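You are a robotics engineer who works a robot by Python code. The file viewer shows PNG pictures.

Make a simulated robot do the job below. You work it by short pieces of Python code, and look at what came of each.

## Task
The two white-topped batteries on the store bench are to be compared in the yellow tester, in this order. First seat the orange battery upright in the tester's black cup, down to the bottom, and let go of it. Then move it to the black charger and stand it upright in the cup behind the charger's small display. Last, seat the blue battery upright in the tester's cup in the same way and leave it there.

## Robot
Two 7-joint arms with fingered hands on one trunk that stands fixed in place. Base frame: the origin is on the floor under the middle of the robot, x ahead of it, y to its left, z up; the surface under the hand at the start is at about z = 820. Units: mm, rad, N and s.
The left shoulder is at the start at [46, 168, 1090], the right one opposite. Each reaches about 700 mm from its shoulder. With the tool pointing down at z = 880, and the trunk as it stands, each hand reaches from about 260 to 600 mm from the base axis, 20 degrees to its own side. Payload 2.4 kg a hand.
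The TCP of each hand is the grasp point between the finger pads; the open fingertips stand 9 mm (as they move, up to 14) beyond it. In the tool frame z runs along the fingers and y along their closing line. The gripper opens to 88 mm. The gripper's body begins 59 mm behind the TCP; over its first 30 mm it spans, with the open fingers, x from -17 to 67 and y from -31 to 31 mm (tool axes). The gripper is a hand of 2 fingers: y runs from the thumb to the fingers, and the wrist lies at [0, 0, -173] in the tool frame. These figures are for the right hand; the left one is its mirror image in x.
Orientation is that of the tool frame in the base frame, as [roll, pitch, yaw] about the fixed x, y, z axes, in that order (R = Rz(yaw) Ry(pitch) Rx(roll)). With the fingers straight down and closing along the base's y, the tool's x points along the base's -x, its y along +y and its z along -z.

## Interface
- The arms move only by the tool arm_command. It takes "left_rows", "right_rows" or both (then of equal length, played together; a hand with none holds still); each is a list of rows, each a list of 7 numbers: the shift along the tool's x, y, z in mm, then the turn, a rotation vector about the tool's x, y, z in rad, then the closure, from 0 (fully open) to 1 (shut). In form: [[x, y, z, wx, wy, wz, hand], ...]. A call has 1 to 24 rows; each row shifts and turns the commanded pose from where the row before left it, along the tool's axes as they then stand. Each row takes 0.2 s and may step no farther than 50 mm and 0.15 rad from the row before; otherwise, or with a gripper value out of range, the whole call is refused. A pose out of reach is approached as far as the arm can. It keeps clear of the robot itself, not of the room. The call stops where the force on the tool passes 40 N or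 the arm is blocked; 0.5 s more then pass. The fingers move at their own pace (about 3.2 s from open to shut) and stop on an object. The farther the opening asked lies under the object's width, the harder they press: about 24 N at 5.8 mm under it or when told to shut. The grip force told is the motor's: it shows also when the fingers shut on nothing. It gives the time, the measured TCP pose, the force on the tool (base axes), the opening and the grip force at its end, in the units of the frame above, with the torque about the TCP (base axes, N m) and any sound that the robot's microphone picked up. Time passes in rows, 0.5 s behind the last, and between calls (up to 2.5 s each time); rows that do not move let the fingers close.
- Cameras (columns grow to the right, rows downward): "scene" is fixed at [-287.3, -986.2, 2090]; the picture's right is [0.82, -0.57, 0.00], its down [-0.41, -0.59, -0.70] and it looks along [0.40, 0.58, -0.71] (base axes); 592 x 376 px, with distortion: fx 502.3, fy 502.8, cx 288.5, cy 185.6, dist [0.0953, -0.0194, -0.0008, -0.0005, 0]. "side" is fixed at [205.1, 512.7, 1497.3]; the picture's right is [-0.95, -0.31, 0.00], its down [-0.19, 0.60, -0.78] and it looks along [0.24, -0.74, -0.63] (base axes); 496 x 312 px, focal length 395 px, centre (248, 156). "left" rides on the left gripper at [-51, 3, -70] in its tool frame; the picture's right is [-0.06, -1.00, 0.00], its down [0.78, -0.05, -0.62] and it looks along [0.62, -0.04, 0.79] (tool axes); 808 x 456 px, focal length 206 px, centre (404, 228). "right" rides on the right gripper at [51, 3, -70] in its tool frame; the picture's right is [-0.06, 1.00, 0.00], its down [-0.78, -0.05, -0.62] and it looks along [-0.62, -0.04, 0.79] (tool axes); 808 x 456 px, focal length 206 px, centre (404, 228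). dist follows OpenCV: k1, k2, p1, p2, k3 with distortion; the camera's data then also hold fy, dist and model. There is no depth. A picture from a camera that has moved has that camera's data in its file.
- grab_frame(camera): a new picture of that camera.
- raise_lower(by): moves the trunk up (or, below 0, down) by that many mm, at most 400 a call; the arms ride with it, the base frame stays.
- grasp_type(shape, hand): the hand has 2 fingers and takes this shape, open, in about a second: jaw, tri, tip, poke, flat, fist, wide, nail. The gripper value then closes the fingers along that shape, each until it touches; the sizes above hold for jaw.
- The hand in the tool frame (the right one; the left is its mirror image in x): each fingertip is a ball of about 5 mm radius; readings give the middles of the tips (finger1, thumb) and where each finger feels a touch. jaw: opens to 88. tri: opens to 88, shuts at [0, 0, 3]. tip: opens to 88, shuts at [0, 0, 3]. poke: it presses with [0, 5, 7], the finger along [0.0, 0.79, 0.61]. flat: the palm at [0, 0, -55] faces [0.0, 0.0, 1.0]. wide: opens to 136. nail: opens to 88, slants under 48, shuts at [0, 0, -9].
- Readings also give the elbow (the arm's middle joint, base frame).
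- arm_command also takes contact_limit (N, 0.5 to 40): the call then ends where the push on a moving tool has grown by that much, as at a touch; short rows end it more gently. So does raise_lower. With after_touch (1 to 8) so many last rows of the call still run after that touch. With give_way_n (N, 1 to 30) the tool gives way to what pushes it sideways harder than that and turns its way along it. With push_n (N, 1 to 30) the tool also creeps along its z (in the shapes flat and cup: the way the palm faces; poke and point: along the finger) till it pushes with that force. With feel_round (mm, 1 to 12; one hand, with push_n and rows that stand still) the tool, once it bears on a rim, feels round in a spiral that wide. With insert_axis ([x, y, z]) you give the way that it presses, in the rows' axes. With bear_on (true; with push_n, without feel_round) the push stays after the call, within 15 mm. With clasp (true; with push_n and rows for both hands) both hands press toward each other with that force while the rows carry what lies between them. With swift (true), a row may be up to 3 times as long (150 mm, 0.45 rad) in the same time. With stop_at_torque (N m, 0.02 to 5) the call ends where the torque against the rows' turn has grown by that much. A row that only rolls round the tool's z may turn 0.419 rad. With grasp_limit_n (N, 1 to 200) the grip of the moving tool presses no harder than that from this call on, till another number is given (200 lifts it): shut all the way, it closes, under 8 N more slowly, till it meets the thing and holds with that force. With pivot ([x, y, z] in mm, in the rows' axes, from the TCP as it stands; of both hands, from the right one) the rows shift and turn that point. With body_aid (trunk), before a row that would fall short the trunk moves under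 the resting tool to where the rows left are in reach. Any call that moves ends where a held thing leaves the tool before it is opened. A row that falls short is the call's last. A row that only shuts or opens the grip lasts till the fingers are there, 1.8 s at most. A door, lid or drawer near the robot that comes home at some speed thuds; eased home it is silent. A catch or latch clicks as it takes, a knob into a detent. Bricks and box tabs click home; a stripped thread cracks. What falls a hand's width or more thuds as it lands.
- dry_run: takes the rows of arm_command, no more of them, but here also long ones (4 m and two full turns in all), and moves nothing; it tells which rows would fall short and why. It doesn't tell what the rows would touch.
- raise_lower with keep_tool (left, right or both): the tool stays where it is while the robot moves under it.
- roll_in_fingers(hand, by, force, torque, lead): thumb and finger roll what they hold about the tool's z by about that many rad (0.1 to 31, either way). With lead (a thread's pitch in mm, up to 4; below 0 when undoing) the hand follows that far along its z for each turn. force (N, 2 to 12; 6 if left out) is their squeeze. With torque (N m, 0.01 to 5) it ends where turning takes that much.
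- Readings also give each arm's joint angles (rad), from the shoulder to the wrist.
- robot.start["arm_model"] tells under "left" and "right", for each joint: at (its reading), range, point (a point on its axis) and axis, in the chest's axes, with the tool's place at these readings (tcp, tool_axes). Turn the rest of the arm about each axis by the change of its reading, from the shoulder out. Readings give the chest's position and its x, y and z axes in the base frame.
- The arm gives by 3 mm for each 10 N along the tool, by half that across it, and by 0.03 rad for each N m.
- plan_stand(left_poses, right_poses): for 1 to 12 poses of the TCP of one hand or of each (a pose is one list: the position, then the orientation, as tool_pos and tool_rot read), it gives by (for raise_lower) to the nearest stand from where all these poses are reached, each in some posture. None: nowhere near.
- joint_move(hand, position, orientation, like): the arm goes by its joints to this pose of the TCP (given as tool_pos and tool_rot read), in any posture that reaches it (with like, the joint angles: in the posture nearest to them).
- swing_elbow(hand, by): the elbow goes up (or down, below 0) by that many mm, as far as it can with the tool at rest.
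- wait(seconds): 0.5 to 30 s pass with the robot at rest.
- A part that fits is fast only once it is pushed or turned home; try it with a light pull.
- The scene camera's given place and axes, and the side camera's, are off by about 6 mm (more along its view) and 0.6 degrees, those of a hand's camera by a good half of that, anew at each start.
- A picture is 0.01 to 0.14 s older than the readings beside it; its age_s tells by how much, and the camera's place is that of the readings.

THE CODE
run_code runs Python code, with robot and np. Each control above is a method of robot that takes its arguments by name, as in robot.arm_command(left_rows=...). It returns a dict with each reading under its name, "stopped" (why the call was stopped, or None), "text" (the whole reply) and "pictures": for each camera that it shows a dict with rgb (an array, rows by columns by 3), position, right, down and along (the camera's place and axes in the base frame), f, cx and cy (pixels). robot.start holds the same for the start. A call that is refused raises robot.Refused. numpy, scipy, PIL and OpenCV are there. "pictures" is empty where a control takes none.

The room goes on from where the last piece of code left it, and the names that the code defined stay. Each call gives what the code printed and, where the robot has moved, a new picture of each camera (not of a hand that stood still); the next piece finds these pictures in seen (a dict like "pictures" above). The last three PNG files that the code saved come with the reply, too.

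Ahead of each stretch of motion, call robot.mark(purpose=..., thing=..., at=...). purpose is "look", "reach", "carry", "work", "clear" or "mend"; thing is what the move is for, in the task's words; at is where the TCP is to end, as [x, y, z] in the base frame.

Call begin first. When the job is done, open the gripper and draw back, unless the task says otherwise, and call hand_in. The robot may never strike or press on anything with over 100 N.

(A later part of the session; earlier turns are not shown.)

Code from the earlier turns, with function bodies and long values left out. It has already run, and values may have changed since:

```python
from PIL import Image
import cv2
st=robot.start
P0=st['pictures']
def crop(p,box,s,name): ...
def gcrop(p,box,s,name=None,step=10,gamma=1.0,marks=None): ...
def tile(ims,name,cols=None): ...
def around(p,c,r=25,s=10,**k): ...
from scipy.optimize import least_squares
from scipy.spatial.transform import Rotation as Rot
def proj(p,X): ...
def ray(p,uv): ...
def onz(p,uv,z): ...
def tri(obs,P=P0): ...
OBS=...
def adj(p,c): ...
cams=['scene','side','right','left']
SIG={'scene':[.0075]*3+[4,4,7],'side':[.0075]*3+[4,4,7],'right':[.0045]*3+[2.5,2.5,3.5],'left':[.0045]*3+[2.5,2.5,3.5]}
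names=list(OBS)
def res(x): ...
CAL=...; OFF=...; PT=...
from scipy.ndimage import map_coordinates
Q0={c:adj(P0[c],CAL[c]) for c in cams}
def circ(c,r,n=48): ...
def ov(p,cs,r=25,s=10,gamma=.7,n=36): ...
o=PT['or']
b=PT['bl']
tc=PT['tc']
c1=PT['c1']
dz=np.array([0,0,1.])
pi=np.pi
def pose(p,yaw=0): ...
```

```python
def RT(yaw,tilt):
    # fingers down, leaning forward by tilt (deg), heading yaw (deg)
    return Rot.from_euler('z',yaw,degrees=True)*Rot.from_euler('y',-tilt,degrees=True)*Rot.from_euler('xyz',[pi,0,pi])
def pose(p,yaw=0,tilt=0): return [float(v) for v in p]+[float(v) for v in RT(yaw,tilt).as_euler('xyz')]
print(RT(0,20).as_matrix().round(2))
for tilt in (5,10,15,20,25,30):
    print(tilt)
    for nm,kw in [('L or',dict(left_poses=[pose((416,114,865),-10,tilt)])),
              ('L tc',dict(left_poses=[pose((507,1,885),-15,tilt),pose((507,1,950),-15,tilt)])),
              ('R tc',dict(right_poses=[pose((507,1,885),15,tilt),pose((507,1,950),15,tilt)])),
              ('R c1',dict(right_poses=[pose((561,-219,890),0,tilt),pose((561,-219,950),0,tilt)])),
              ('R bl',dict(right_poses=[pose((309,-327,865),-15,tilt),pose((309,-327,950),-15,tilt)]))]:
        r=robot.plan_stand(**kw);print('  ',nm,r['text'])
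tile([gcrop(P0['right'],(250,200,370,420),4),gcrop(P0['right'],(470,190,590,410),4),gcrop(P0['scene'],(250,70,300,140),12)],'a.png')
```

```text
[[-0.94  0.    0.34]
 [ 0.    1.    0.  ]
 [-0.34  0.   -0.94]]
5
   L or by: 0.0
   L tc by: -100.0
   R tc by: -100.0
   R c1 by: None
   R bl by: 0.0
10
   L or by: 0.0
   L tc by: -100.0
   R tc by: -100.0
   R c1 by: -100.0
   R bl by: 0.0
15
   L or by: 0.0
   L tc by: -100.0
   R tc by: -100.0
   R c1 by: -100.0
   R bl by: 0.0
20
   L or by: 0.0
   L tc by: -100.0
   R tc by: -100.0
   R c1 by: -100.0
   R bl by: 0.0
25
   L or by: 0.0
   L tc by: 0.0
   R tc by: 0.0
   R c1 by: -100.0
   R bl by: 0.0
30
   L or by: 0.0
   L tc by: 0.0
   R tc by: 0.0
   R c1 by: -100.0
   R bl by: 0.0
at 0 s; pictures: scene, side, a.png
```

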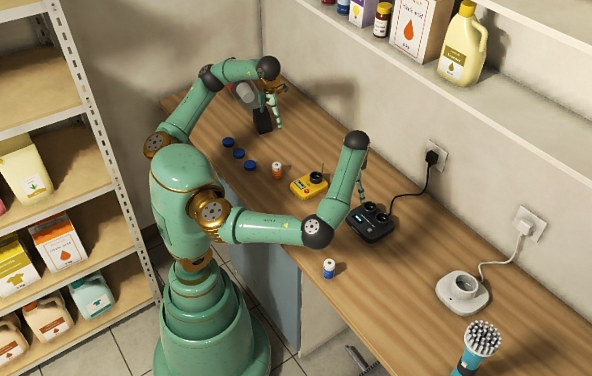

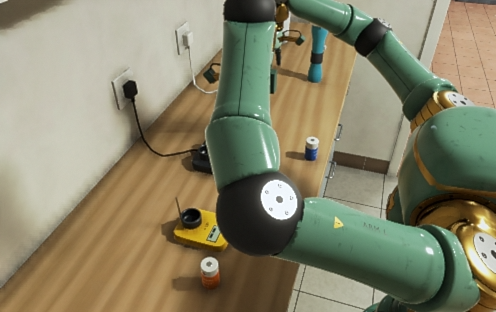

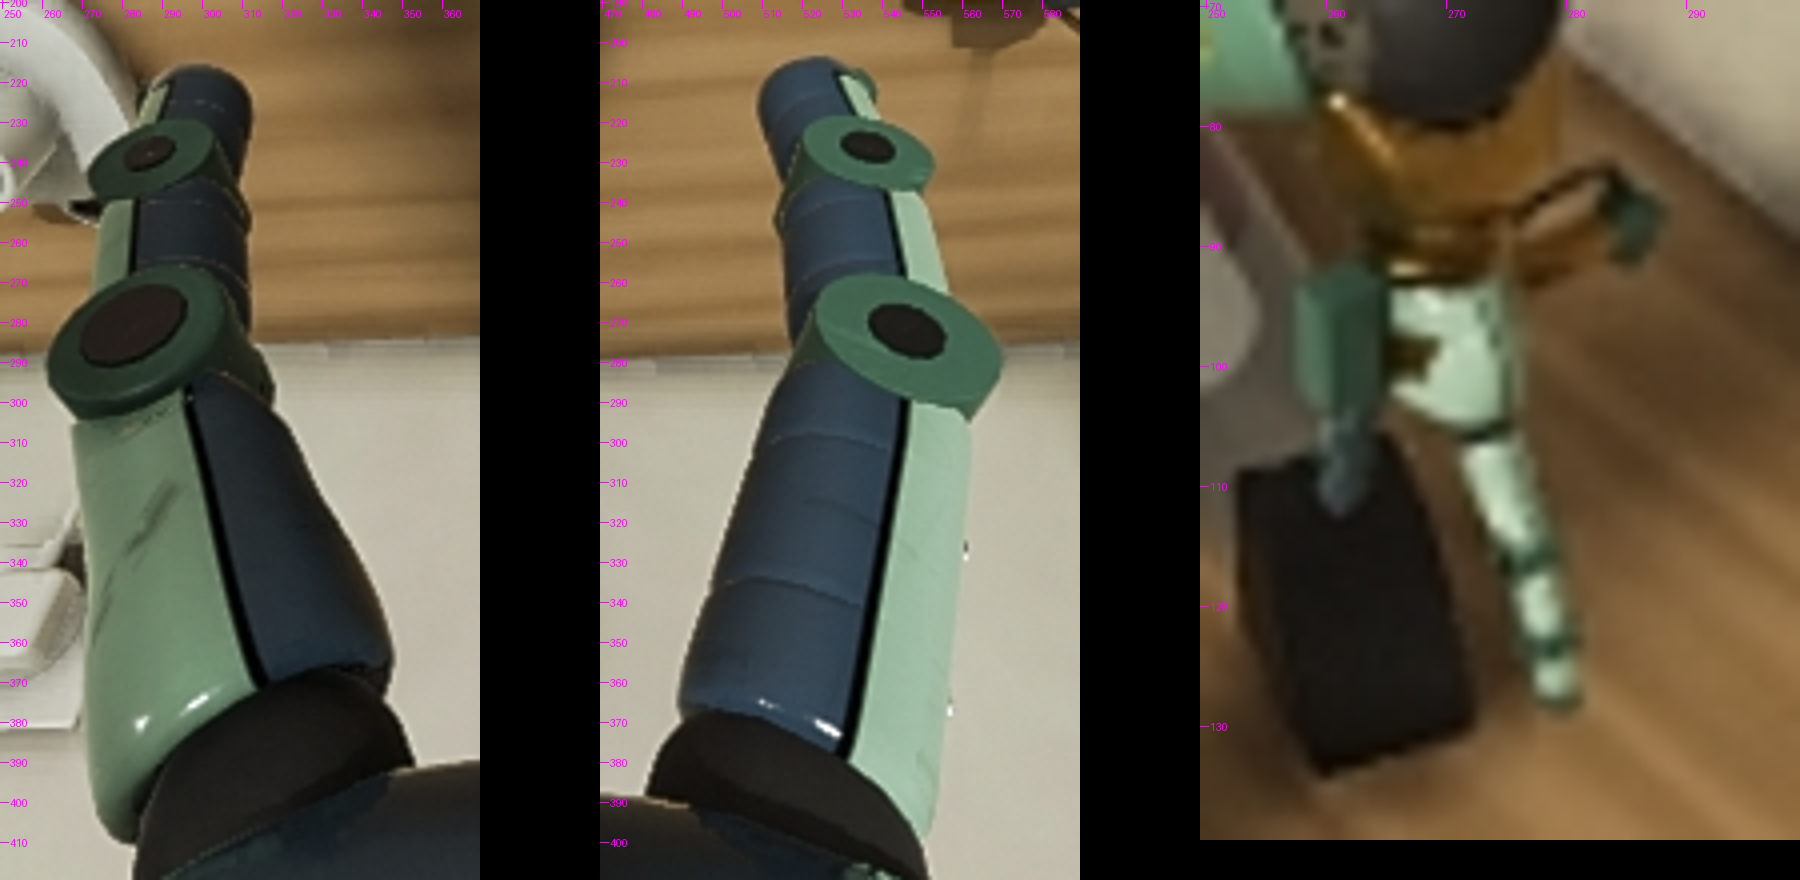

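```python
print('bench edge',onz(Q0['left'],(420,158),820),onz(Q0['left'],(600,169),820))
robot.mark(purpose='reach',thing='orange battery',at=[416,114,866])
r=robot.raise_lower(by=-100)
print(r['text'])
```

```text
bench edge [264.44060928   8.7944322  820.        ] [ 265.43668949 -361.06199703  820.        ]
t: 1.8
left_tool_pos: [353.5, 47.9, 1054.8]
left_tool_rot: [-3.141, 0.001, -3.141]
left_force: [0.6, -0.4, 0.2]
left_torque: [-0.01, -0.03, 0.02]
left_grip_width: 87.8
left_grip_force: 0.0
left_shape: jaw
left_fingertips: [[-0.3, 49.2, 3.8], [0.2, -49.9, 3.2]]
left_joint angles: [2.201, 0.442, -1.255, 1.651, -1.068, 2.009, -0.178]
left_elbow: [289.3, 258.0, 1111.5]
right_tool_pos: [406.1, -279.7, 985.6]
right_tool_rot: [3.139, -0.001, 3.141]
right_force: [-0.3, 0.7, -0.6]
right_torque: [0.02, 0.01, -0.02]
right_grip_width: 88.2
right_grip_force: 0.0
right_shape: jaw
right_fingertips: [[-0.4, 48.7, 3.8], [0.4, -50.3, 2.9]]
right_joint angles: [2.096, 1.059, -1.421, 1.634, 1.791, -2.012, -0.934]
right_elbow: [207.1, -388.4, 1050.9]
trunk travel left (down, up): [-221.0, 629.0]
chest position: [46.5, -1.0, 992.9]
chest axes: [[0.9852, 0.0002, -0.1716], [0.0, 1.0, 0.0009], [0.1716, -0.0009, 0.9852]]
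at 2 s; pictures: scene, right, left, side
```

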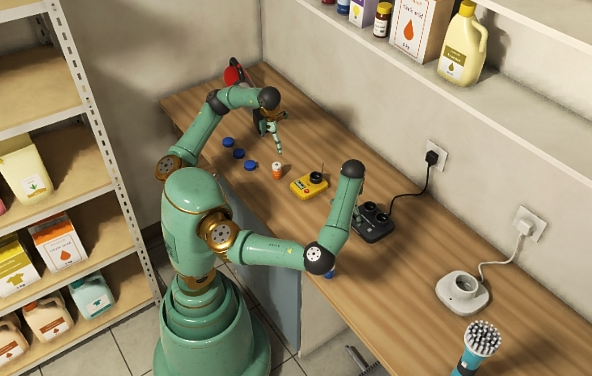

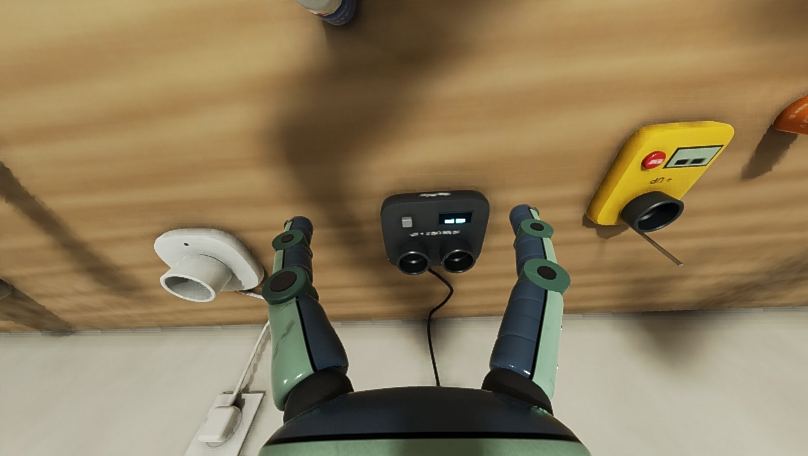

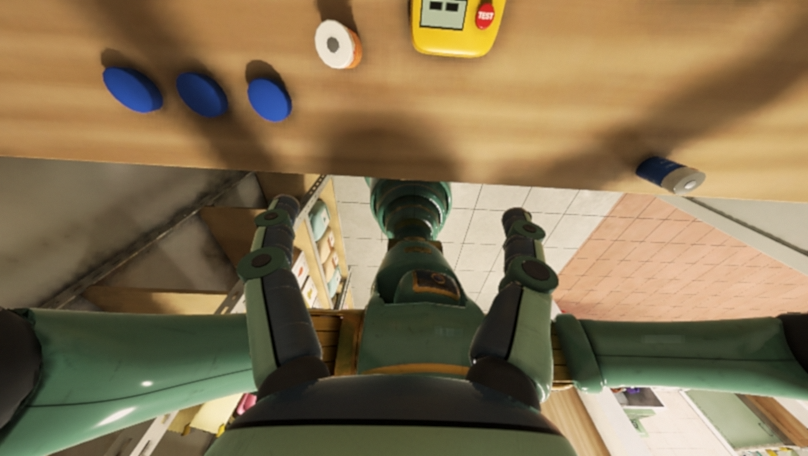

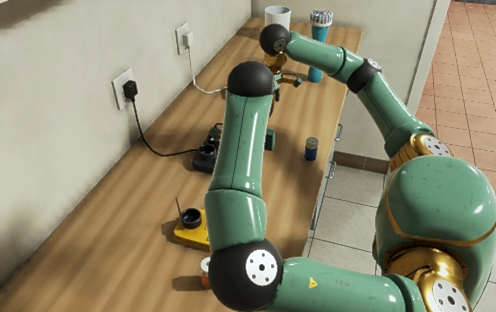

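```python
P1=dict(seen); last=r; HIST={0:(st,P0),1:(r,P1)}
def cur(h): return np.array(last[h+'_tool_pos'],float),Rot.from_euler('xyz',last[h+'_tool_rot'])
def to_rows(p0,R0,poses,g):
    rows=[];g=np.broadcast_to(g,(len(poses),))
    for (p,R),gg in zip(poses,g):
        rows.append([float(v) for v in list(R0.inv().apply(np.array(p)-p0))+list((R0.inv()*R).as_rotvec())+[gg]]);p0,R0=np.array(p),R
    return rows
def curve(p0,R0,pts,R1,n=None,vmax=42,rfrac=(0,1),ease=True,rad=30):
    # polyline with rounded corners, eased in time
    W=[np.array(p0,float)]+[np.array(p,float) for p in pts]
    D=[W[0]]
    for i in range(1,len(W)-1):
        a,b,c=W[i-1],W[i],W[i+1];la,lc=np.linalg.norm(a-b),np.linalg.norm(c-b)
        ra=min(rad,la*(1 if i==1 else .5));rc=min(rad,lc*(1 if i==len(W)-2 else .5))
        A=b+(a-b)/la*ra;C=b+(c-b)/lc*rc
        for t in np.linspace(0,1,15): D.append((1-t)**2*A+2*t*(1-t)*b+t*t*C)
    D.append(W[-1]);D=np.array(D)
    s=np.r_[0,np.cumsum(np.linalg.norm(np.diff(D,axis=0),axis=1)+1e-9)]
    rv=(R0.inv()*R1).as_rotvec()
    k=1.3 if ease else 1
    if n is None: n=int(max(2,np.ceil(k*s[-1]/vmax),np.ceil(k*np.linalg.norm(rv)/(rfrac[1]-rfrac[0])/.13)))
    t=np.arange(1,n+1)/n
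    u=t-0.3*np.sin(2*pi*t)/(2*pi) if ease else t
    return [(np.array([np.interp(x*s[-1],s,D[:,j]) for j in range(3)]),R0*Rot.from_rotvec(rv*np.clip((x-rfrac[0])/(rfrac[1]-rfrac[0]),0,1))) for x in u]
def plan(h,pts,R1,g,**k):
    p0,R0=cur(h);return to_rows(p0,R0,curve(p0,R0,pts,R1 if R1 is not None else R0,**k),g)
def show(r,h):
    print('t',r['t'],'stopped',r['stopped'])
    for l in r['text'].split('\n'):
        o='right' if h=='left' else 'left'
        if not (l.startswith(o+'_') or l.startswith('chest axes') or l.startswith('trunk') or l.startswith('t:')): print('  ',l)
def go(h,rows,**k):
    global last
    last=robot.arm_command(**{h+'_rows':rows},**k);show(last,h);return last
def dry(h,poses):
    p0,R0=cur(h);print(robot.dry_run(**{h+'_rows':to_rows(p0,R0,poses,0)})['text'])
for tilt in (0,5,10):
    print('L',tilt);dry('left',[((416,114,910),RT(0,tilt)),((416,114,865),RT(0,tilt)),((416,114,935),RT(0,tilt)),((507,1,935),RT(0,tilt)),((507,1,885),RT(0,tilt)),((507,1,950),RT(0,tilt)),((400,200,1000),RT(0,tilt))])
for tilt in (5,10,15,20):
    print('R',tilt);dry('right',[((507,1,940),RT(15,tilt)),((507,1,885),RT(15,tilt)),((507,1,940),RT(15,tilt)),((561,-219,940),RT(0,tilt)),((561,-219,890),RT(0,tilt)),((571,-219,890),RT(0,tilt)),((571,-219,950),RT(0,tilt)),((309,-327,930),RT(0,0)),((309,-327,865),RT(0,0)),((309,-327,935),RT(0,0)),((507,1,935),RT(0,0)),((507,1,885),RT(0,0))])
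```

```text
L 0
every row is in reach
left fingertips at the last pose, as now bent (base frame): [[400.0, 248.0, 997.0], [400.0, 149.0, 997.0]]
L 5
every row is in reach
left fingertips at the last pose, as now bent (base frame): [[400.0, 248.0, 997.0], [400.0, 149.0, 997.0]]
L 10
every row is in reach
left fingertips at the last pose, as now bent (base frame): [[400.0, 248.0, 997.0], [400.0, 149.0, 997.0]]
R 5
every row is in reach
right fingertips at the last pose, as now bent (base frame): [[506.0, 50.0, 880.0], [506.0, -49.0, 881.0]]
R 10
every row is in reach
right fingertips at the last pose, as now bent (base frame): [[506.0, 50.0, 880.0], [506.0, -49.0, 881.0]]
R 15
every row is in reach
right fingertips at the last pose, as now bent (base frame): [[506.0, 50.0, 880.0], [506.0, -49.0, 881.0]]
R 20
every row is in reach
right fingertips at the last pose, as now bent (base frame): [[506.0, 50.0, 880.0], [506.0, -49.0, 881.0]]
at 2 s; pictures: scene, side
```

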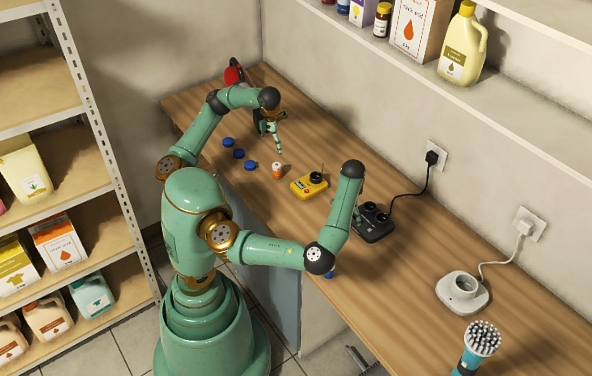

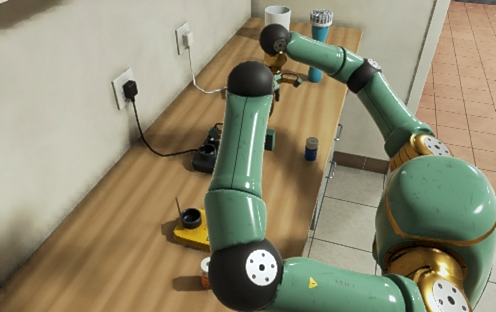

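```python
robot.mark(purpose='reach',thing='orange battery',at=[416,114,863])
r=go('left',plan('left',[(416,114,960),(416,114,905)],RT(0,0),0.38,rad=50))
```

```text
t 4.0 stopped None
   left_tool_pos: [414.8, 114.5, 906.5]
   left_tool_rot: [-3.141, 0.0, -3.141]
   left_force: [0.1, -0.1, 0.2]
   left_torque: [0.0, -0.01, 0.02]
   left_grip_width: 52.8
   left_grip_force: 0.1
   left_shape: jaw
   left_fingertips: [[0.0, 32.2, 3.0], [0.1, -32.9, 3.7]]
   left_joint angles: [2.077, 0.712, -1.676, 1.808, -1.299, 1.623, -0.482]
   left_elbow: [271.9, 323.1, 1061.1]
   left joints allow a turn about the tool's z of: [2.443, -3.84]
   chest position: [47.6, -1.1, 991.0]
at 4 s; pictures: scene, left, side
```

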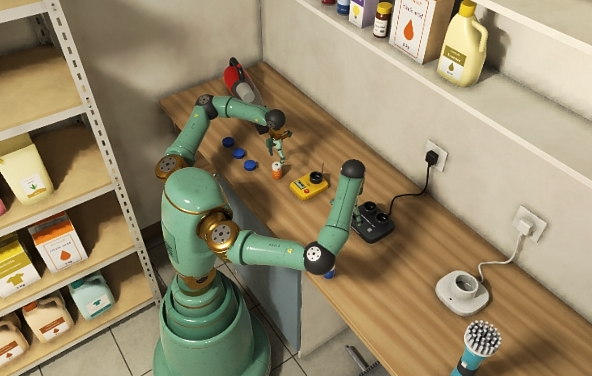

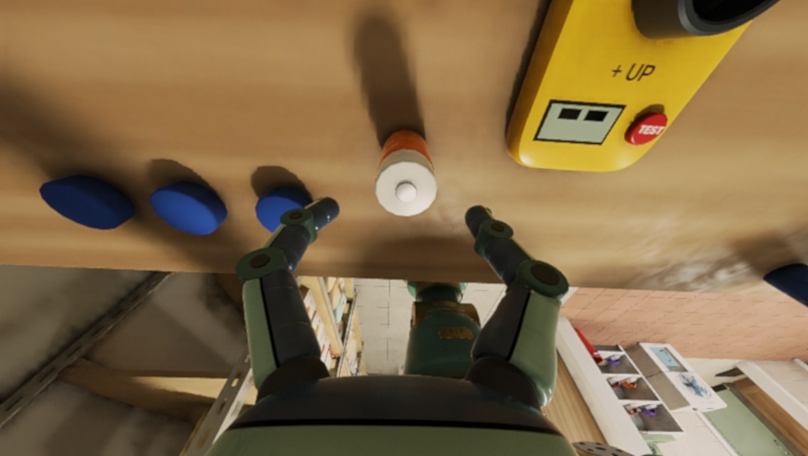

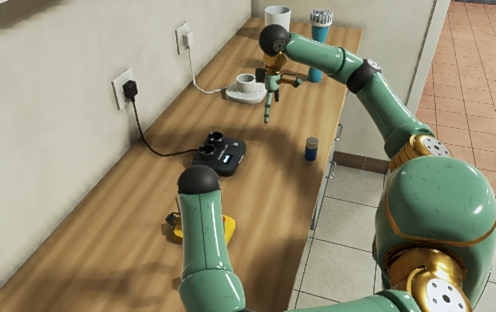

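```python
P2=dict(seen);HIST[2]=(last,P2)
def Q(i,c): return adj(HIST[i][1][c],CAL[c])
def tips(i,h):
    r=HIST[i][0];return np.array(r[h+'_tool_pos'])+Rot.from_euler('xyz',r[h+'_tool_rot']).apply(r[h+'_fingertips'])
def sph(p,c,rad,n=24):
    d=c-p['position'];d/=np.linalg.norm(d);u=np.cross(d,[0,0,1.]);u/=np.linalg.norm(u);v=np.cross(d,u)
    a=np.linspace(0,2*pi,n,endpoint=False);return proj(p,c+rad*(np.outer(np.cos(a),u)+np.outer(np.sin(a),v)))
q=Q(2,'left');T=tips(2,'left')
m=np.concatenate([proj(q,circ(o,16.5)),proj(q,circ(o-59*dz,16.5)),sph(q,T[0],5.5),sph(q,T[1],5.5)])
gcrop(q,(290,115,520,245),6,'a.png',marks=m,gamma=.7)
gcrop(q,(500,0,800,180),5,'b.png',marks=np.concatenate([proj(q,[PT[n] for n in ('lcdA','lcdB','lcdC','lcdD','red')]),proj(q,circ(tc,22)),proj(q,circ(tc,18.5))]),gamma=.7)
q=Q(2,'side');q2=Q(1,'right')
tile([gcrop(q,(185,120,255,185),10,marks=np.concatenate([proj(q,circ(c1,22,20)),proj(q,circ(PT['c2'],22,20)),[proj(q,PT['grey'])]]),gamma=.6),
gcrop(q2,(385,200,485,290),7,marks=np.concatenate([proj(q2,circ(c1,22,20)),proj(q2,circ(PT['c2'],22,20)),[proj(q2,PT['grey'])]]),gamma=.6),
gcrop(q2,(600,135,740,275),5,marks=np.concatenate([proj(q2,circ(tc,22,20)),proj(q2,[PT[n] for n in ('lcdA','lcdB','lcdC','lcdD','red','post')])]),gamma=.6)],'c.png')
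for i in HIST:
    for h in ('left','right'):
        if h in HIST[i][1]:
            r_,P=HIST[i];R=Rot.from_euler('xyz',r_[h+'_tool_rot']);print(i,h,R.inv().apply(P[h]['position']-r_[h+'_tool_pos']).round(2),R.inv().apply(P[h]['along']).round(4))
```

```text
0 left [-52.5    3.23 -70.6 ] [ 0.6183 -0.037   0.785 ]
0 right [ 50.37   4.01 -70.55] [-0.6183 -0.0364  0.7851]
1 left [-50.57   1.03 -69.55] [ 0.6201 -0.0361  0.7837]
1 right [ 51.17   2.15 -70.44] [-0.6175 -0.0393  0.7857]
2 left [-52.3    3.43 -69.3 ] [ 0.6188 -0.0363  0.7846]
2 right [ 51.47   1.01 -71.95] [-0.6173 -0.0385  0.7858]
at 4 s; pictures: a.png, b.png
```

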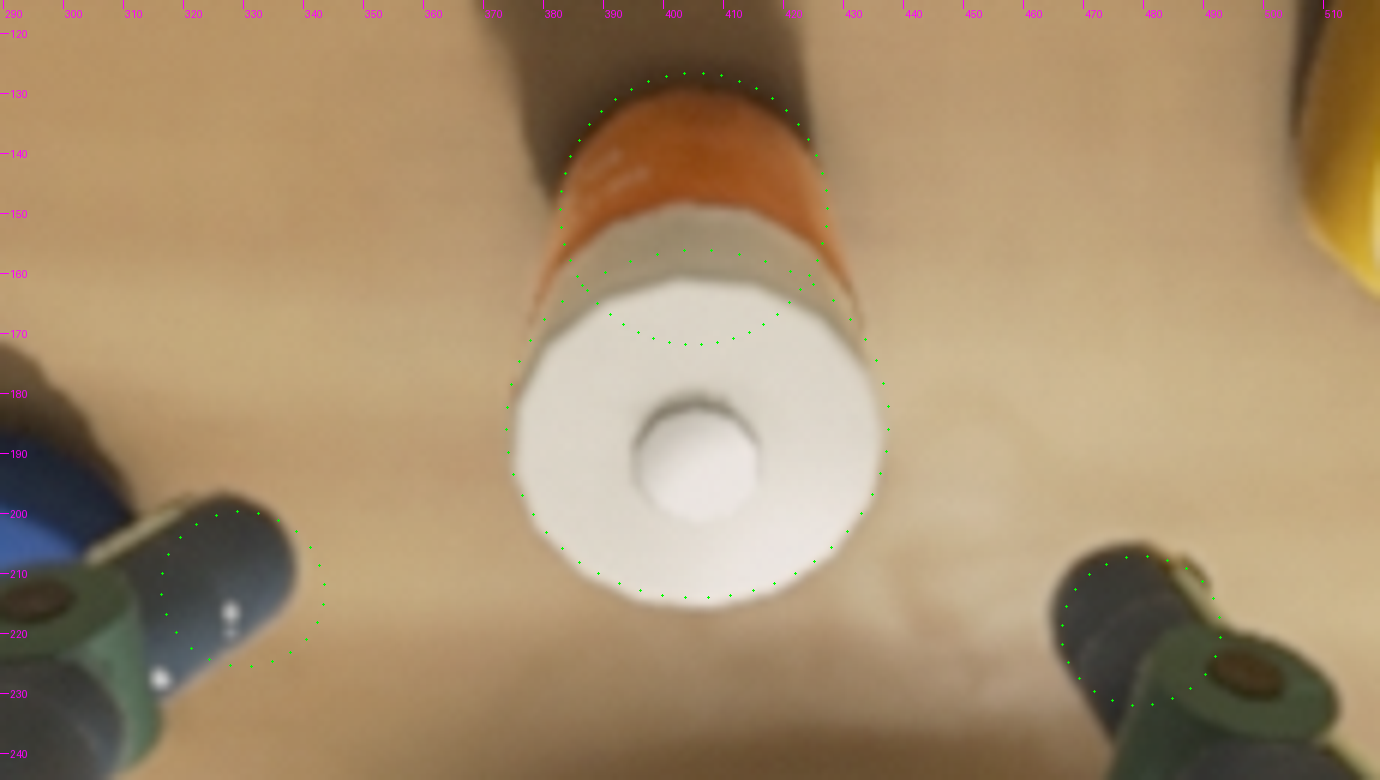

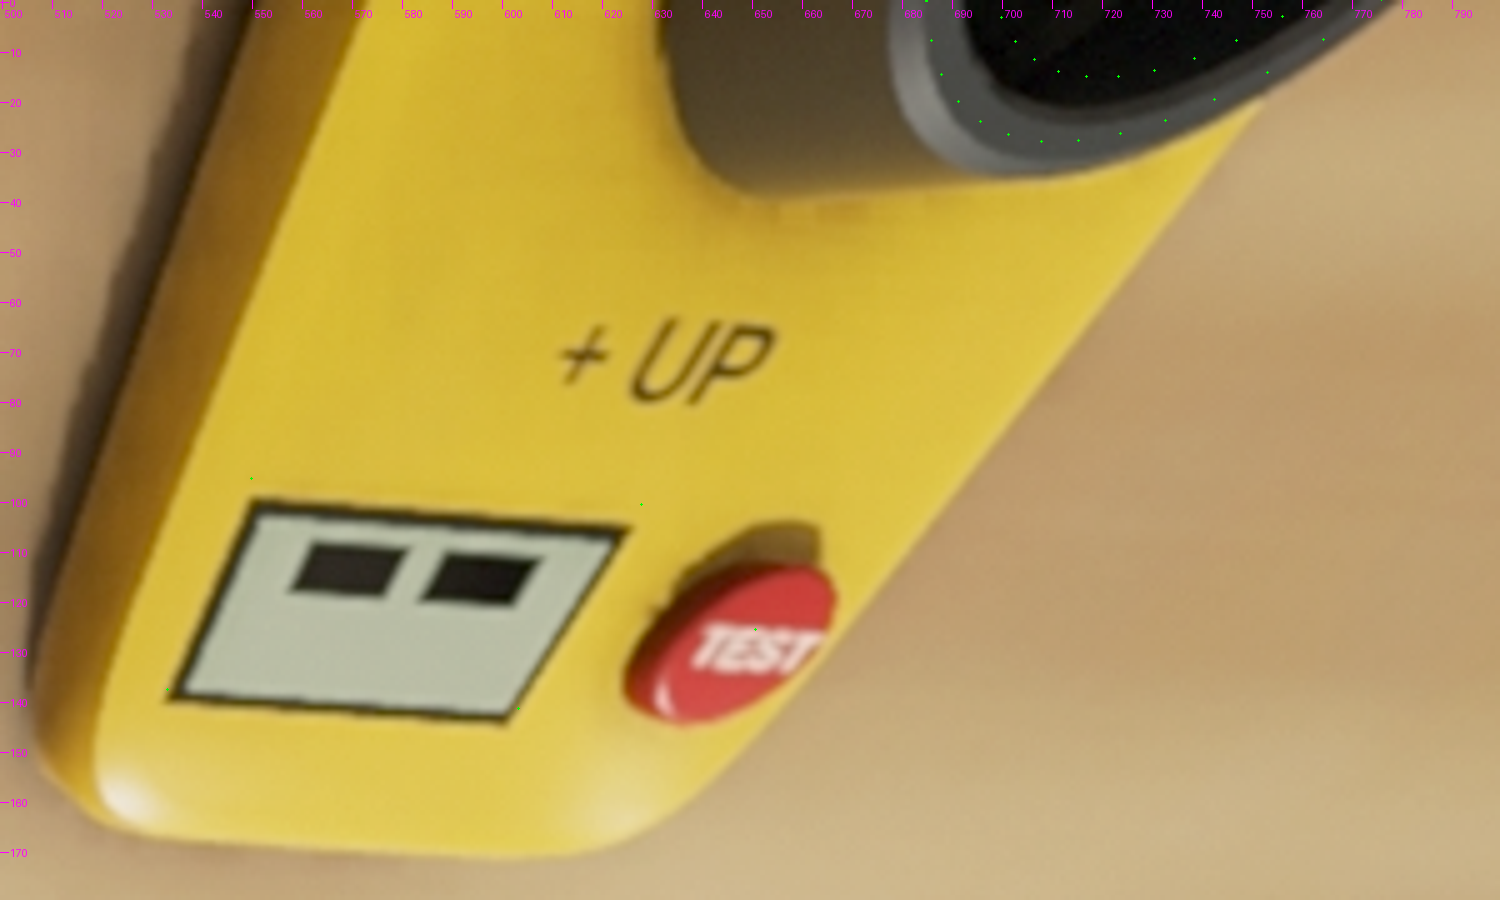

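```python
from scipy.ndimage import gaussian_filter
NOM={}
for h in ('left','right'):
    Rs=[]
    for i in (0,1):
        r_,P=HIST[i];R=Rot.from_euler('xyz',r_[h+'_tool_rot']);p=P[h]
        Rs.append((R.inv()*Rot.from_matrix(np.stack([p['right'],p['down'],p['along']],1))).as_quat())
    NOM[h]=(np.array([-51. if h=='left' else 51.,3,-70]),Rot.from_quat(Rs).mean())
def toolpose(i,h):
    r_,P=HIST[i];p=P[h];R=Rot.from_euler('xyz',r_[h+'_tool_rot'])
    R2=Rot.from_matrix(np.stack([p['right'],p['down'],p['along']],1))*NOM[h][1].inv()
    Rm=Rot.from_quat([R.as_quat(),R2.as_quat()]).mean()
    return (np.array(r_[h+'_tool_pos'])+p['position']-Rm.apply(NOM[h][0]))/2,Rm
def edges(p,uv,closed=True,w=3,sign=0,thr=4,chan=None,gam=.6,cen=None):
    img=255*(p['rgb']/255.)**gam
    img=gaussian_filter(img,(.5,.5,0))
    uv=np.array(uv);t=np.roll(uv,-1,0)-np.roll(uv,1,0)
    if not closed: t[0]=uv[1]-uv[0];t[-1]=uv[-1]-uv[-2]
    n=np.stack([t[:,1],-t[:,0]],1);n/=np.linalg.norm(n,axis=1)[:,None]
    cen=uv.mean(0) if cen is None else cen
    if ((uv-cen)*n).sum()<0:n=-n
    s=np.arange(-w,w+.01,.1);out=[]
    for a,b in zip(uv,n):
        xy=a+np.outer(s,b)
        if xy.min()<1 or xy[:,0].max()>img.shape[1]-2 or xy[:,1].max()>img.shape[0]-2: continue
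        v=np.stack([map_coordinates(img[...,k],[xy[:,1]+.5*b[1],xy[:,0]+.5*b[0]],order=1)-map_coordinates(img[...,k],[xy[:,1]-.5*b[1],xy[:,0]-.5*b[0]],order=1) for k in range(3)],1)
        g=np.linalg.norm(v,axis=1)/1.7 if sign==0 else sign*(v@(np.ones(3)/3 if chan is None else np.array(chan)))
        g=gaussian_filter(g,3,mode='nearest');k=g.argmax()
        if g[k]>thr and 1<k<len(s)-2: out.append(xy[k])
    return np.array(out)
def arc(c,r,a0,a1,n=14):
    a=np.radians(np.linspace(a0,a1,n));return np.array(c)+r*np.stack([np.cos(a),-np.sin(a)],1)
EO=[]  # (view,cam,circle name, radius name, pts)
TO=[]  # (view,hand,finger,pts)
def addc(i,c,name,rn,cen,rad,sel=None,**k):
    q=Q(i,c);e=edges(q,proj(q,circ(cen,rad,40)),**k)
    if sel is not None: e=e[sel(e)]
    EO.append((i,c,name,rn,e));half=int(np.ptp(e,axis=0).max()/2+8)
    return around(q,(e.max(0)+e.min(0))/2,half,max(1,int(200/half)),marks=e,gamma=.6)
def addt(i,h,k,c,a0,a1,r=12):
    q=Q(i,h);e=edges(q,arc(c,r,a0,a1),closed=False,w=4);TO.append((i,h,k,e));return around(q,c,20,10,marks=e,gamma=.6)
o2=o+[-1.5,0,0]
ims=[addc(0,'left','or','rb',o,16.4,sign=-1),addc(1,'left','or','rb',o2,16.4,sign=-1),addc(2,'left','or','rb',o2,16.2,sign=-1),addc(0,'right','or','rb',o,16.4,sign=-1),
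addc(0,'left','bl','rb',b,16.4,sign=-1),addc(0,'right','bl','rb',b,16.4,sign=-1,w=2),
addc(0,'right','tc','ri',tc,18.3,sign=1,w=2),addc(1,'right','tc','ri',tc,18.3,sign=1,w=2),addc(2,'left','tc','ri',tc+[-2,0,-1],18.3,sign=1,w=4),
addc(0,'right','c1','ri',c1,18.3,sign=1,w=1.5),addc(1,'right','c1','ri',c1,18.3,sign=1,w=1.5),addc(0,'right','c2','ri',PT['c2'],18.3,sign=1,w=1.5),addc(1,'right','c2','ri',PT['c2'],18.3,sign=1,w=1.5),
addt(2,'left',0,(327,209),-50,110),addt(2,'left',1,(477,217),70,210),addt(0,'right',0,(521,226),75,190),addt(0,'right',1,(300,228),-10,105)]
tile(ims,'a.png',5)
Image.open('c.png').save('d.png')
gcrop(Q(1,'left'),(405,0,515,65),10,'b.png')
```

```text
at 4 s; pictures: a.png, b.png
```

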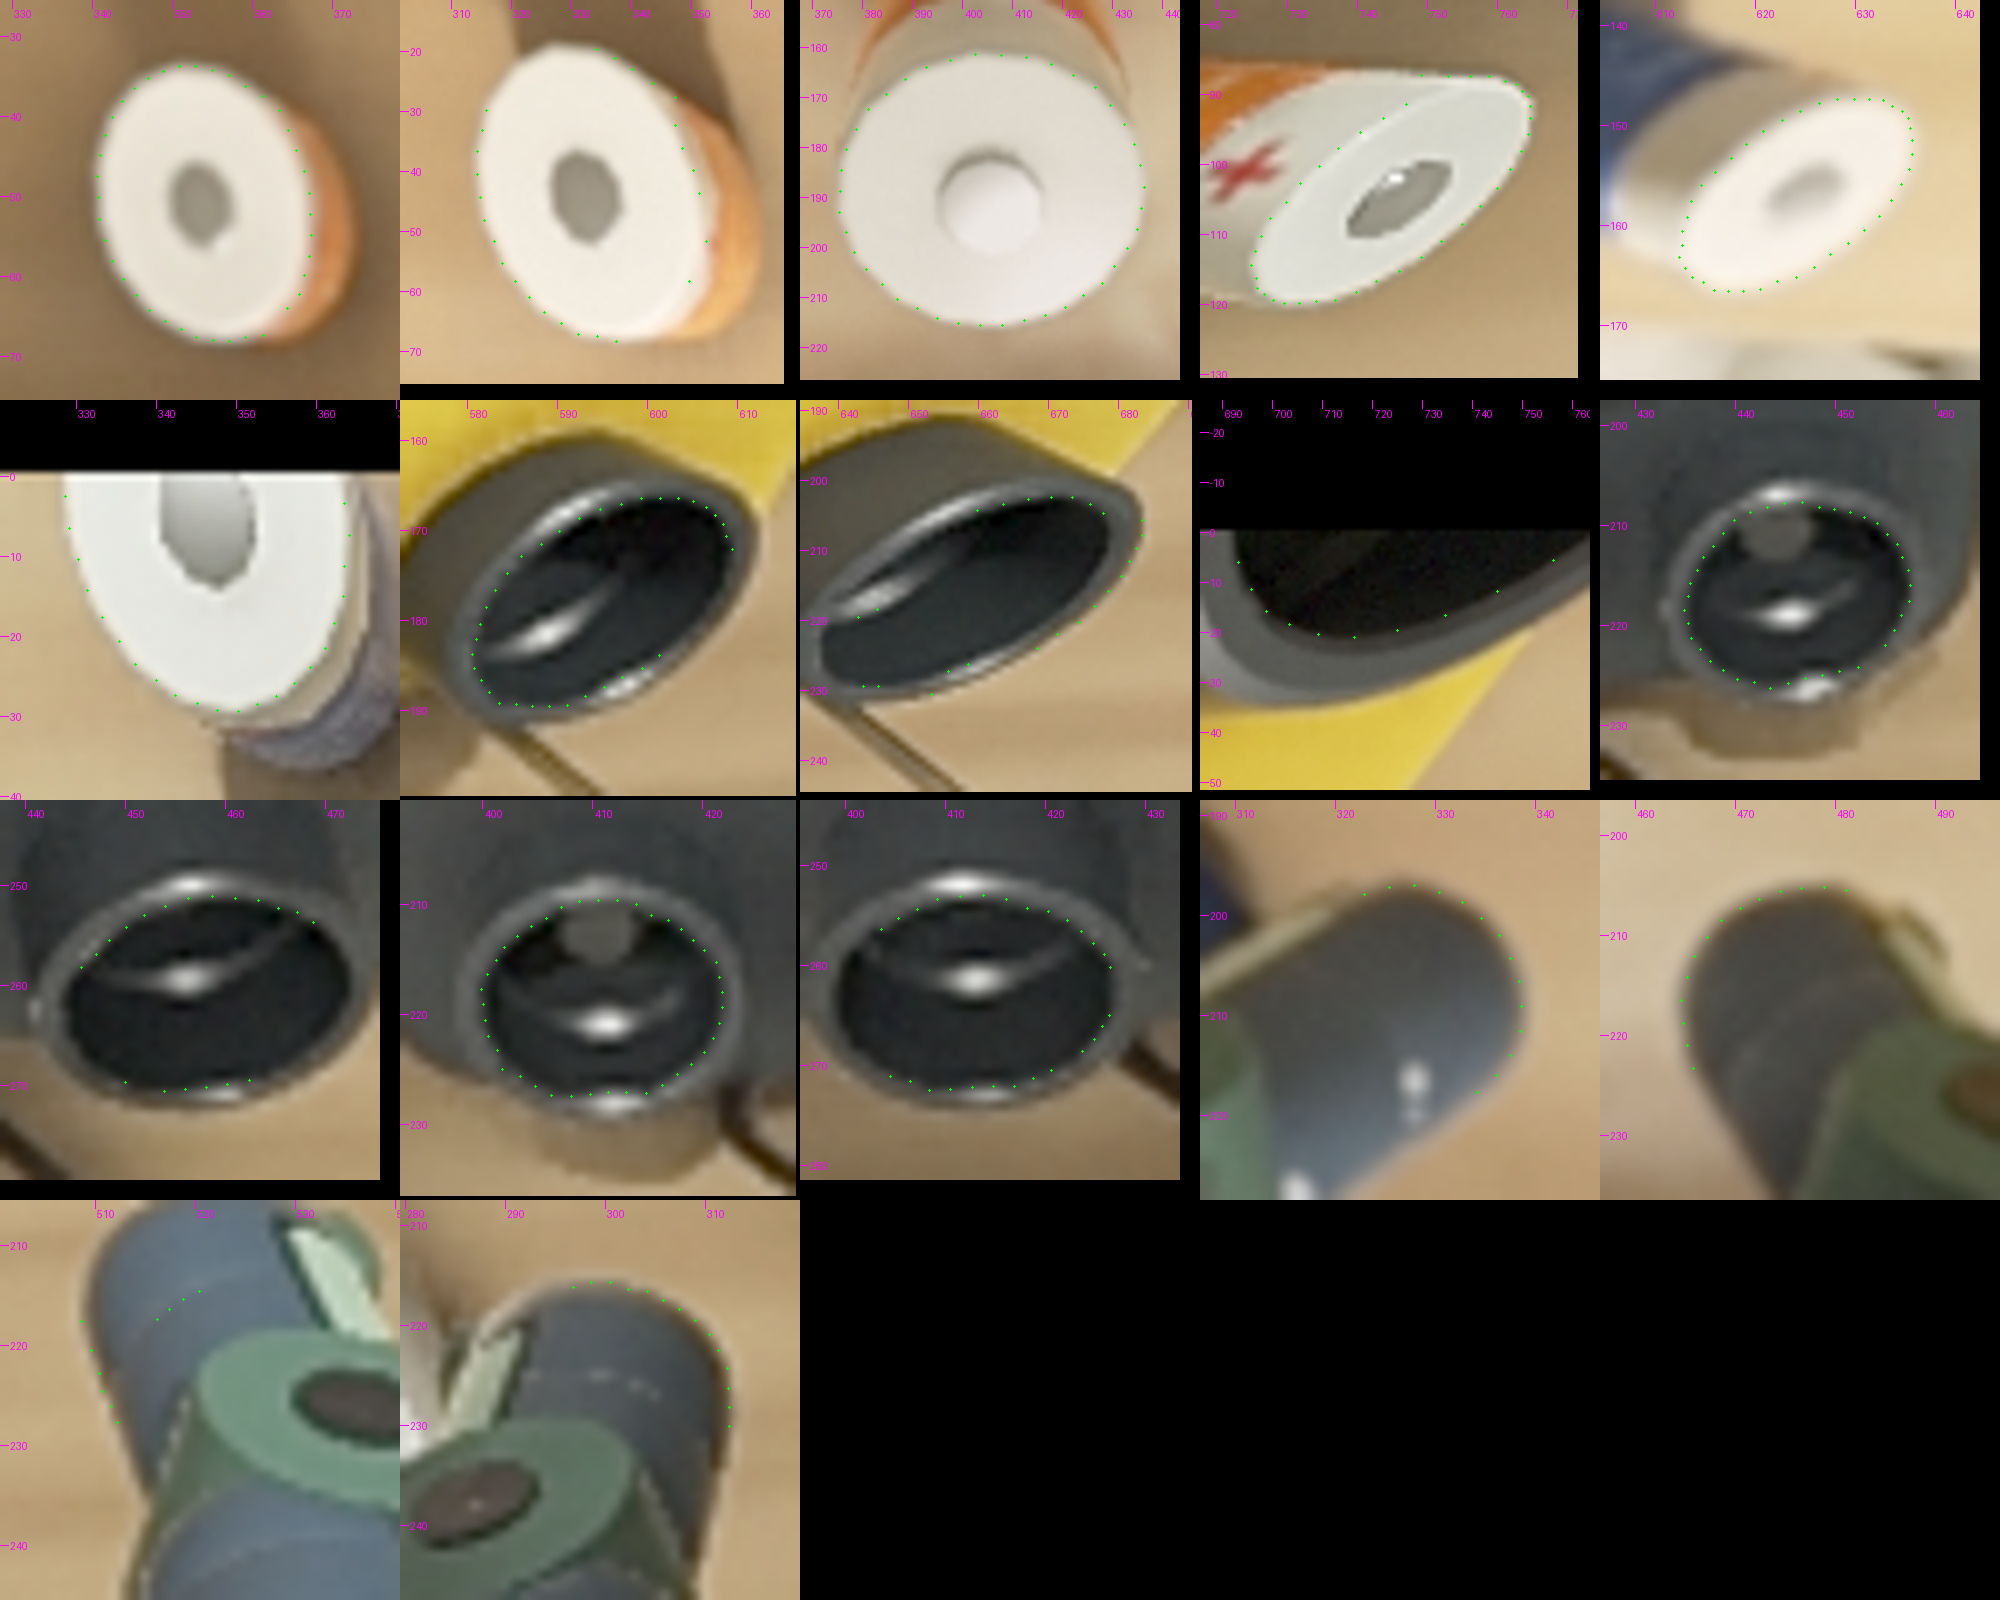

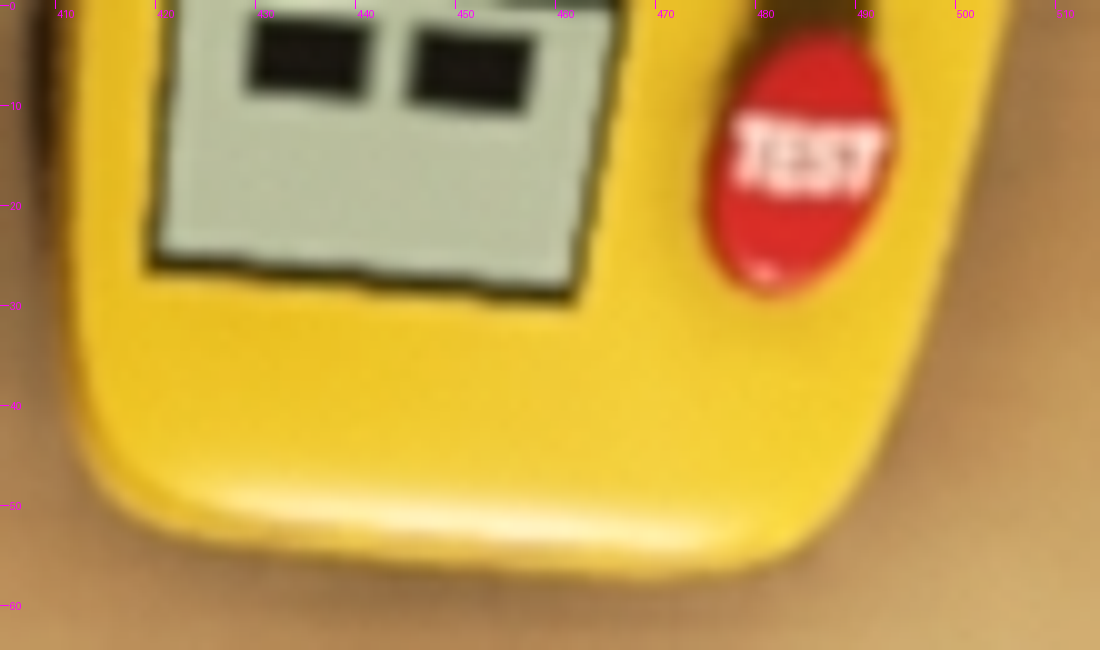

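View /workdir/runs/start0/d.png

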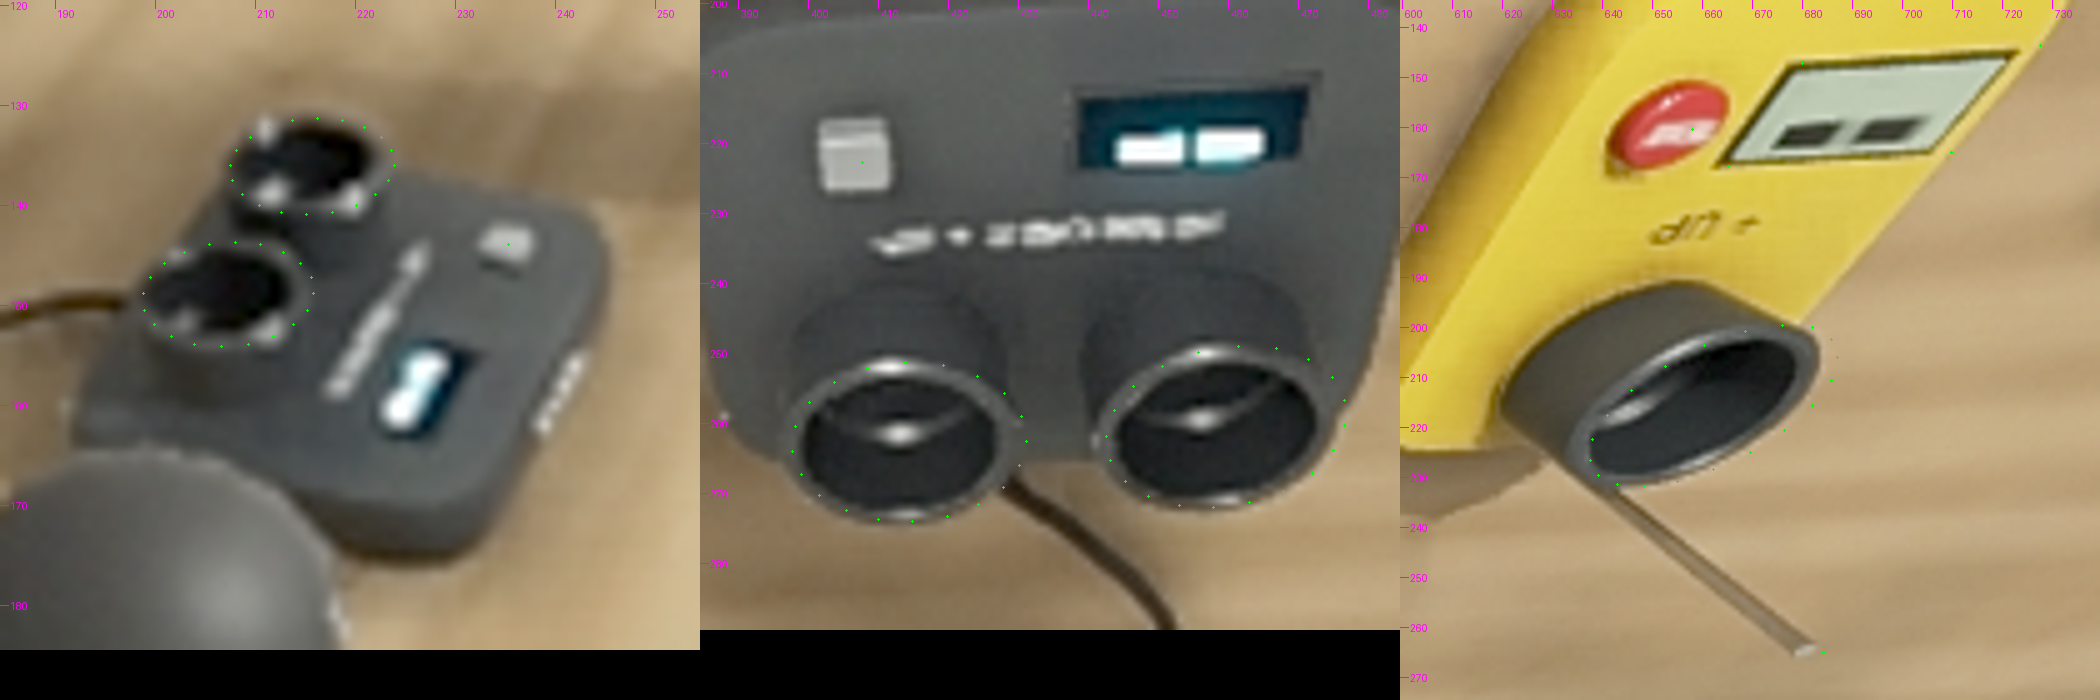

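```python
def addc(i,c,name,rn,cen,rad,sel=None,sh=(0,0),**k):
    global EO
    EO=[e for e in EO if e[:4]!=(i,c,name,rn)]
    q=Q(i,c);e=edges(q,proj(q,circ(cen,rad,40))+sh,**k)
    if sel is not None: e=e[sel(e)]
    EO.append((i,c,name,rn,e));half=int(np.ptp(e,axis=0).max()/2+8)
    return around(q,(e.max(0)+e.min(0))/2,half,max(1,int(200/half)),marks=e,gamma=.6)
TO=[t for t in TO if t[:3]!=(0,'right',0)]
ims=[addc(1,'left','or','rb',o2,16.4,sign=-1,sh=(0,-2)),addc(1,'right','tc','ri',tc,18,sign=1,w=1.5,sh=(-3,-.3)),addt(0,'right',0,(521,216),80,195),
addt(0,'left',0,(287,206),-10,100),addt(0,'left',1,(514,220),80,190)]
tile(ims,'a.png')
PO=[(0,c,n,uv) for n,ob in OBS.items() for c,uv in ob.items() if not (n in('or','bl','tc','c1','c2') and c in('left','right'))]
PO+=[(2,'side','c1',(206.8,148.8)),(2,'side','c2',(215.2,135.8)),(2,'side','grey',(235.1,143.6)),(1,'right','grey',(406.5,222.6)),(1,'right','post',(680.3,264.3)),
(1,'right','lcdA',(723.7,144.3)),(1,'right','lcdB',(676.8,147)),(1,'right','lcdC',(662.2,168.3)),(1,'right','lcdD',(706,165.6)),(1,'right','red',(654.5,160)),
(1,'left','lcdA',(418.8,26.9)),(1,'left','lcdB',(462.1,30.1)),(1,'left','red',(485,16)),
(2,'left','lcdA',(532.5,140)),(2,'left','lcdB',(601,144.6)),(2,'left','lcdC',(626.4,104.7)),(2,'left','lcdD',(549.8,98.8)),(2,'left','red',(648.2,129))]
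VAL={'cal_'+c:CAL[c].copy() for c in cams};VAL.update({n:PT[n].copy() for n in PT});VAL.update(rb=np.array([16.4]),ri=np.array([18.2]),ro=np.array([22.]),rt0=np.array([5.2]),rt1=np.array([5.5]))
TP={}
def camq(i,c,V):
    p=HIST[i][1][c]
    if c in('scene','side'): return adj(p,V['cal_'+c])
    if (i,c) not in TP: TP[i,c]=toolpose(i,c)
    t,R=TP[i,c];d=V.get(f'v{i}{c}',np.zeros(6));R=R*Rot.from_rotvec(d[3:]);q=dict(p)
    q['position']=t+d[:3]+R.apply(NOM[c][0]);q['right'],q['down'],q['along']=(R*NOM[c][1]).as_matrix().T
    q=adj(q,V['cal_'+c]);q['tool']=(t+d[:3],R);return q
def Q(i,c): return camq(i,c,VAL)
def rays(q,e):
    if 'dist' in q: return np.array([ray(q,u) for u in e])
    d=q['along']+np.outer((e[:,0]+OFF-q['cx'])/q['f'],q['right'])+np.outer((e[:,1]+OFF-q['cy'])/q['f'],q['down']);return d/np.linalg.norm(d,axis=1)[:,None]
def cres(q,e,c,rad,nrm=dz):
    d=rays(q,e);X=q['position']+d*(((c-q['position'])@nrm)/(d@nrm))[:,None];v=X-c;L=np.linalg.norm(v,axis=1);v/=L[:,None]
    A=np.atleast_2d(proj(q,c+rad*v));B=np.atleast_2d(proj(q,c+rad*v+.1*np.cross(nrm,v)));t=B-A;t/=np.linalg.norm(t,axis=1)[:,None]
    return (e-A)[:,0]*t[:,1]-(e-A)[:,1]*t[:,0]
EXTRA=[]
def solve(quiet=False):
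    global VAL
    views=sorted({(x[0],x[1]) for x in PO+EO+TO})
    for i,c in views:
        if c in('left','right'): VAL.setdefault(f'v{i}{c}',np.zeros(6))
    for i,h,k,e in TO: VAL.setdefault(f't{i}{h}{k}',np.zeros(3))
    keys=list(VAL);ix=np.cumsum([0]+[len(VAL[k]) for k in keys])
    un=lambda x:{k:x[ix[j]:ix[j+1]] for j,k in enumerate(keys)}
    def f(x,rep=False):
        V=un(x);Qs={v:camq(*v,V) for v in views};r=[]
        for c in cams:r.append(V['cal_'+c]/SIG[c])
        for i,c in views:
            if c in('left','right'): r.append(V[f'v{i}{c}']/([.6]*3+[.001]*3))
        r+=[(V['rb']-16.5)/.5,(V['ri']-18.2)/1,(V['ro']-22)/1,(V['rt0']-5.2)/.3,(V['rt1']-5.5)/.3]
        for i,c,n,uv in PO:
            d=proj(Qs[i,c],V[n])-uv;r.append(d/.45)
            if rep and abs(d).max()>.9:print('pt',i,c,n,d.round(1))
        for i,c,n,rn,e in EO:
            d=cres(Qs[i,c],e,V[n],V[rn][0]);r.append(np.arcsinh(d/.5)*.5/.9)
            if rep and np.sqrt((d**2).mean())>.5:print('circ',i,c,n,rn,d.mean().round(2),d.std().round(2))
        for i,h,k,e in TO:
            q=Qs[i,h];dt=V[f't{i}{h}{k}'];c=q['tool'][0]+q['tool'][1].apply(np.array(HIST[i][0][h+'_fingertips'][k])*[0,1,1]+dt)-q['position']
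            r.append((np.linalg.norm(np.cross(rays(q,e),c),axis=1)-V[f'rt{k}'])/.3);r.append(dt/[.15,.35,.35])
        g=lambda n:V[n][2]
        r.append([(g('or')-g('bl'))/.3,(g('c1')-g('c2'))/.3,(g('d1')-g('d2'))/.3,(g('d3')-g('d2'))/.3]+[(g('lcdA')-g('lcd'+k))/.3 for k in 'BCD'])
        for fn in EXTRA:r.append(fn(V,Qs))
        return np.concatenate([np.atleast_1d(a) for a in r])
    s=least_squares(f,np.concatenate([VAL[k] for k in keys]),x_scale='jac',max_nfev=12);VAL=un(s.x);f(s.x,True)
    SD=un(np.sqrt(np.diag(np.linalg.pinv(s.jac.T@s.jac))));print('cost',s.cost)
    for k in keys:
        if k.startswith('cal_'):print(k,VAL[k][:3].round(4),VAL[k][3:].round(2))
        elif k[0]=='v':
            h='left' if 'left' in k else 'right';print(k,VAL[k][:3].round(1),Q(int(k[1:-len(h)]),h)['tool'][0].round(1))
        elif not(k.startswith('lcd') or k in('d1','d2','d3','red','grey') or 'left' in k or 'right' in k):print(k,VAL[k].round(2),SD[k].round(1))
import time;t0=time.time();solve();print(time.time()-t0)
```

```text
circ 0 left or rb -0.64 0.29
circ 0 right or rb -0.22 0.56
circ 1 left or rb -0.48 0.96
cost 57.03401826859213
cal_scene [ 0.0029 -0.0029  0.0009] [-0.94  0.16 -3.35]
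cal_side [-0.0014 -0.0036 -0.0005] [0.03 1.14 0.42]
cal_right [-0.0003 -0.0018 -0.0003] [-2.34 -2.8  -1.43]
cal_left [-0.0036  0.0007 -0.0021] [0.69 0.47 0.48]
or [412.97 113.11 878.41] [0.6 0.5 0.8]
bl [ 305.67 -329.24  878.45] [0.8 0.7 0.8]
tc [5.0449e+02 3.0000e-01 8.6389e+02] [0.6 0.5 0.8]
post [5.3389e+02 8.9000e-01 9.0933e+02] [0.8 0.9 0.9]
c1 [ 559.17 -219.85  869.39] [1.1 0.7 1.1]
c2 [ 559.23 -279.72  869.39] [1.1 0.6 1.1]
rb [16.17] [0.1]
ri [18.69] [0.1]
ro [22.] [1.]
rt0 [5.09] [0.1]
rt1 [5.28] [0.1]
v0left [-0.4 -0.2 -0.1] [ 355.    46.3 1154.3]
v0right [ 0.3  0.  -0.3] [ 406.6 -280.1 1085.3]
v1left [ 0.6 -0.5  0.5] [ 353.8   46.4 1055.1]
v1right [-0.2  0.2  0.3] [ 405.8 -280.   986.1]
v2left [-0.2  0.5 -0.4] [415.2 115.2 905.8]
3.9051425457000732
at 4 s; pictures: a.png
```

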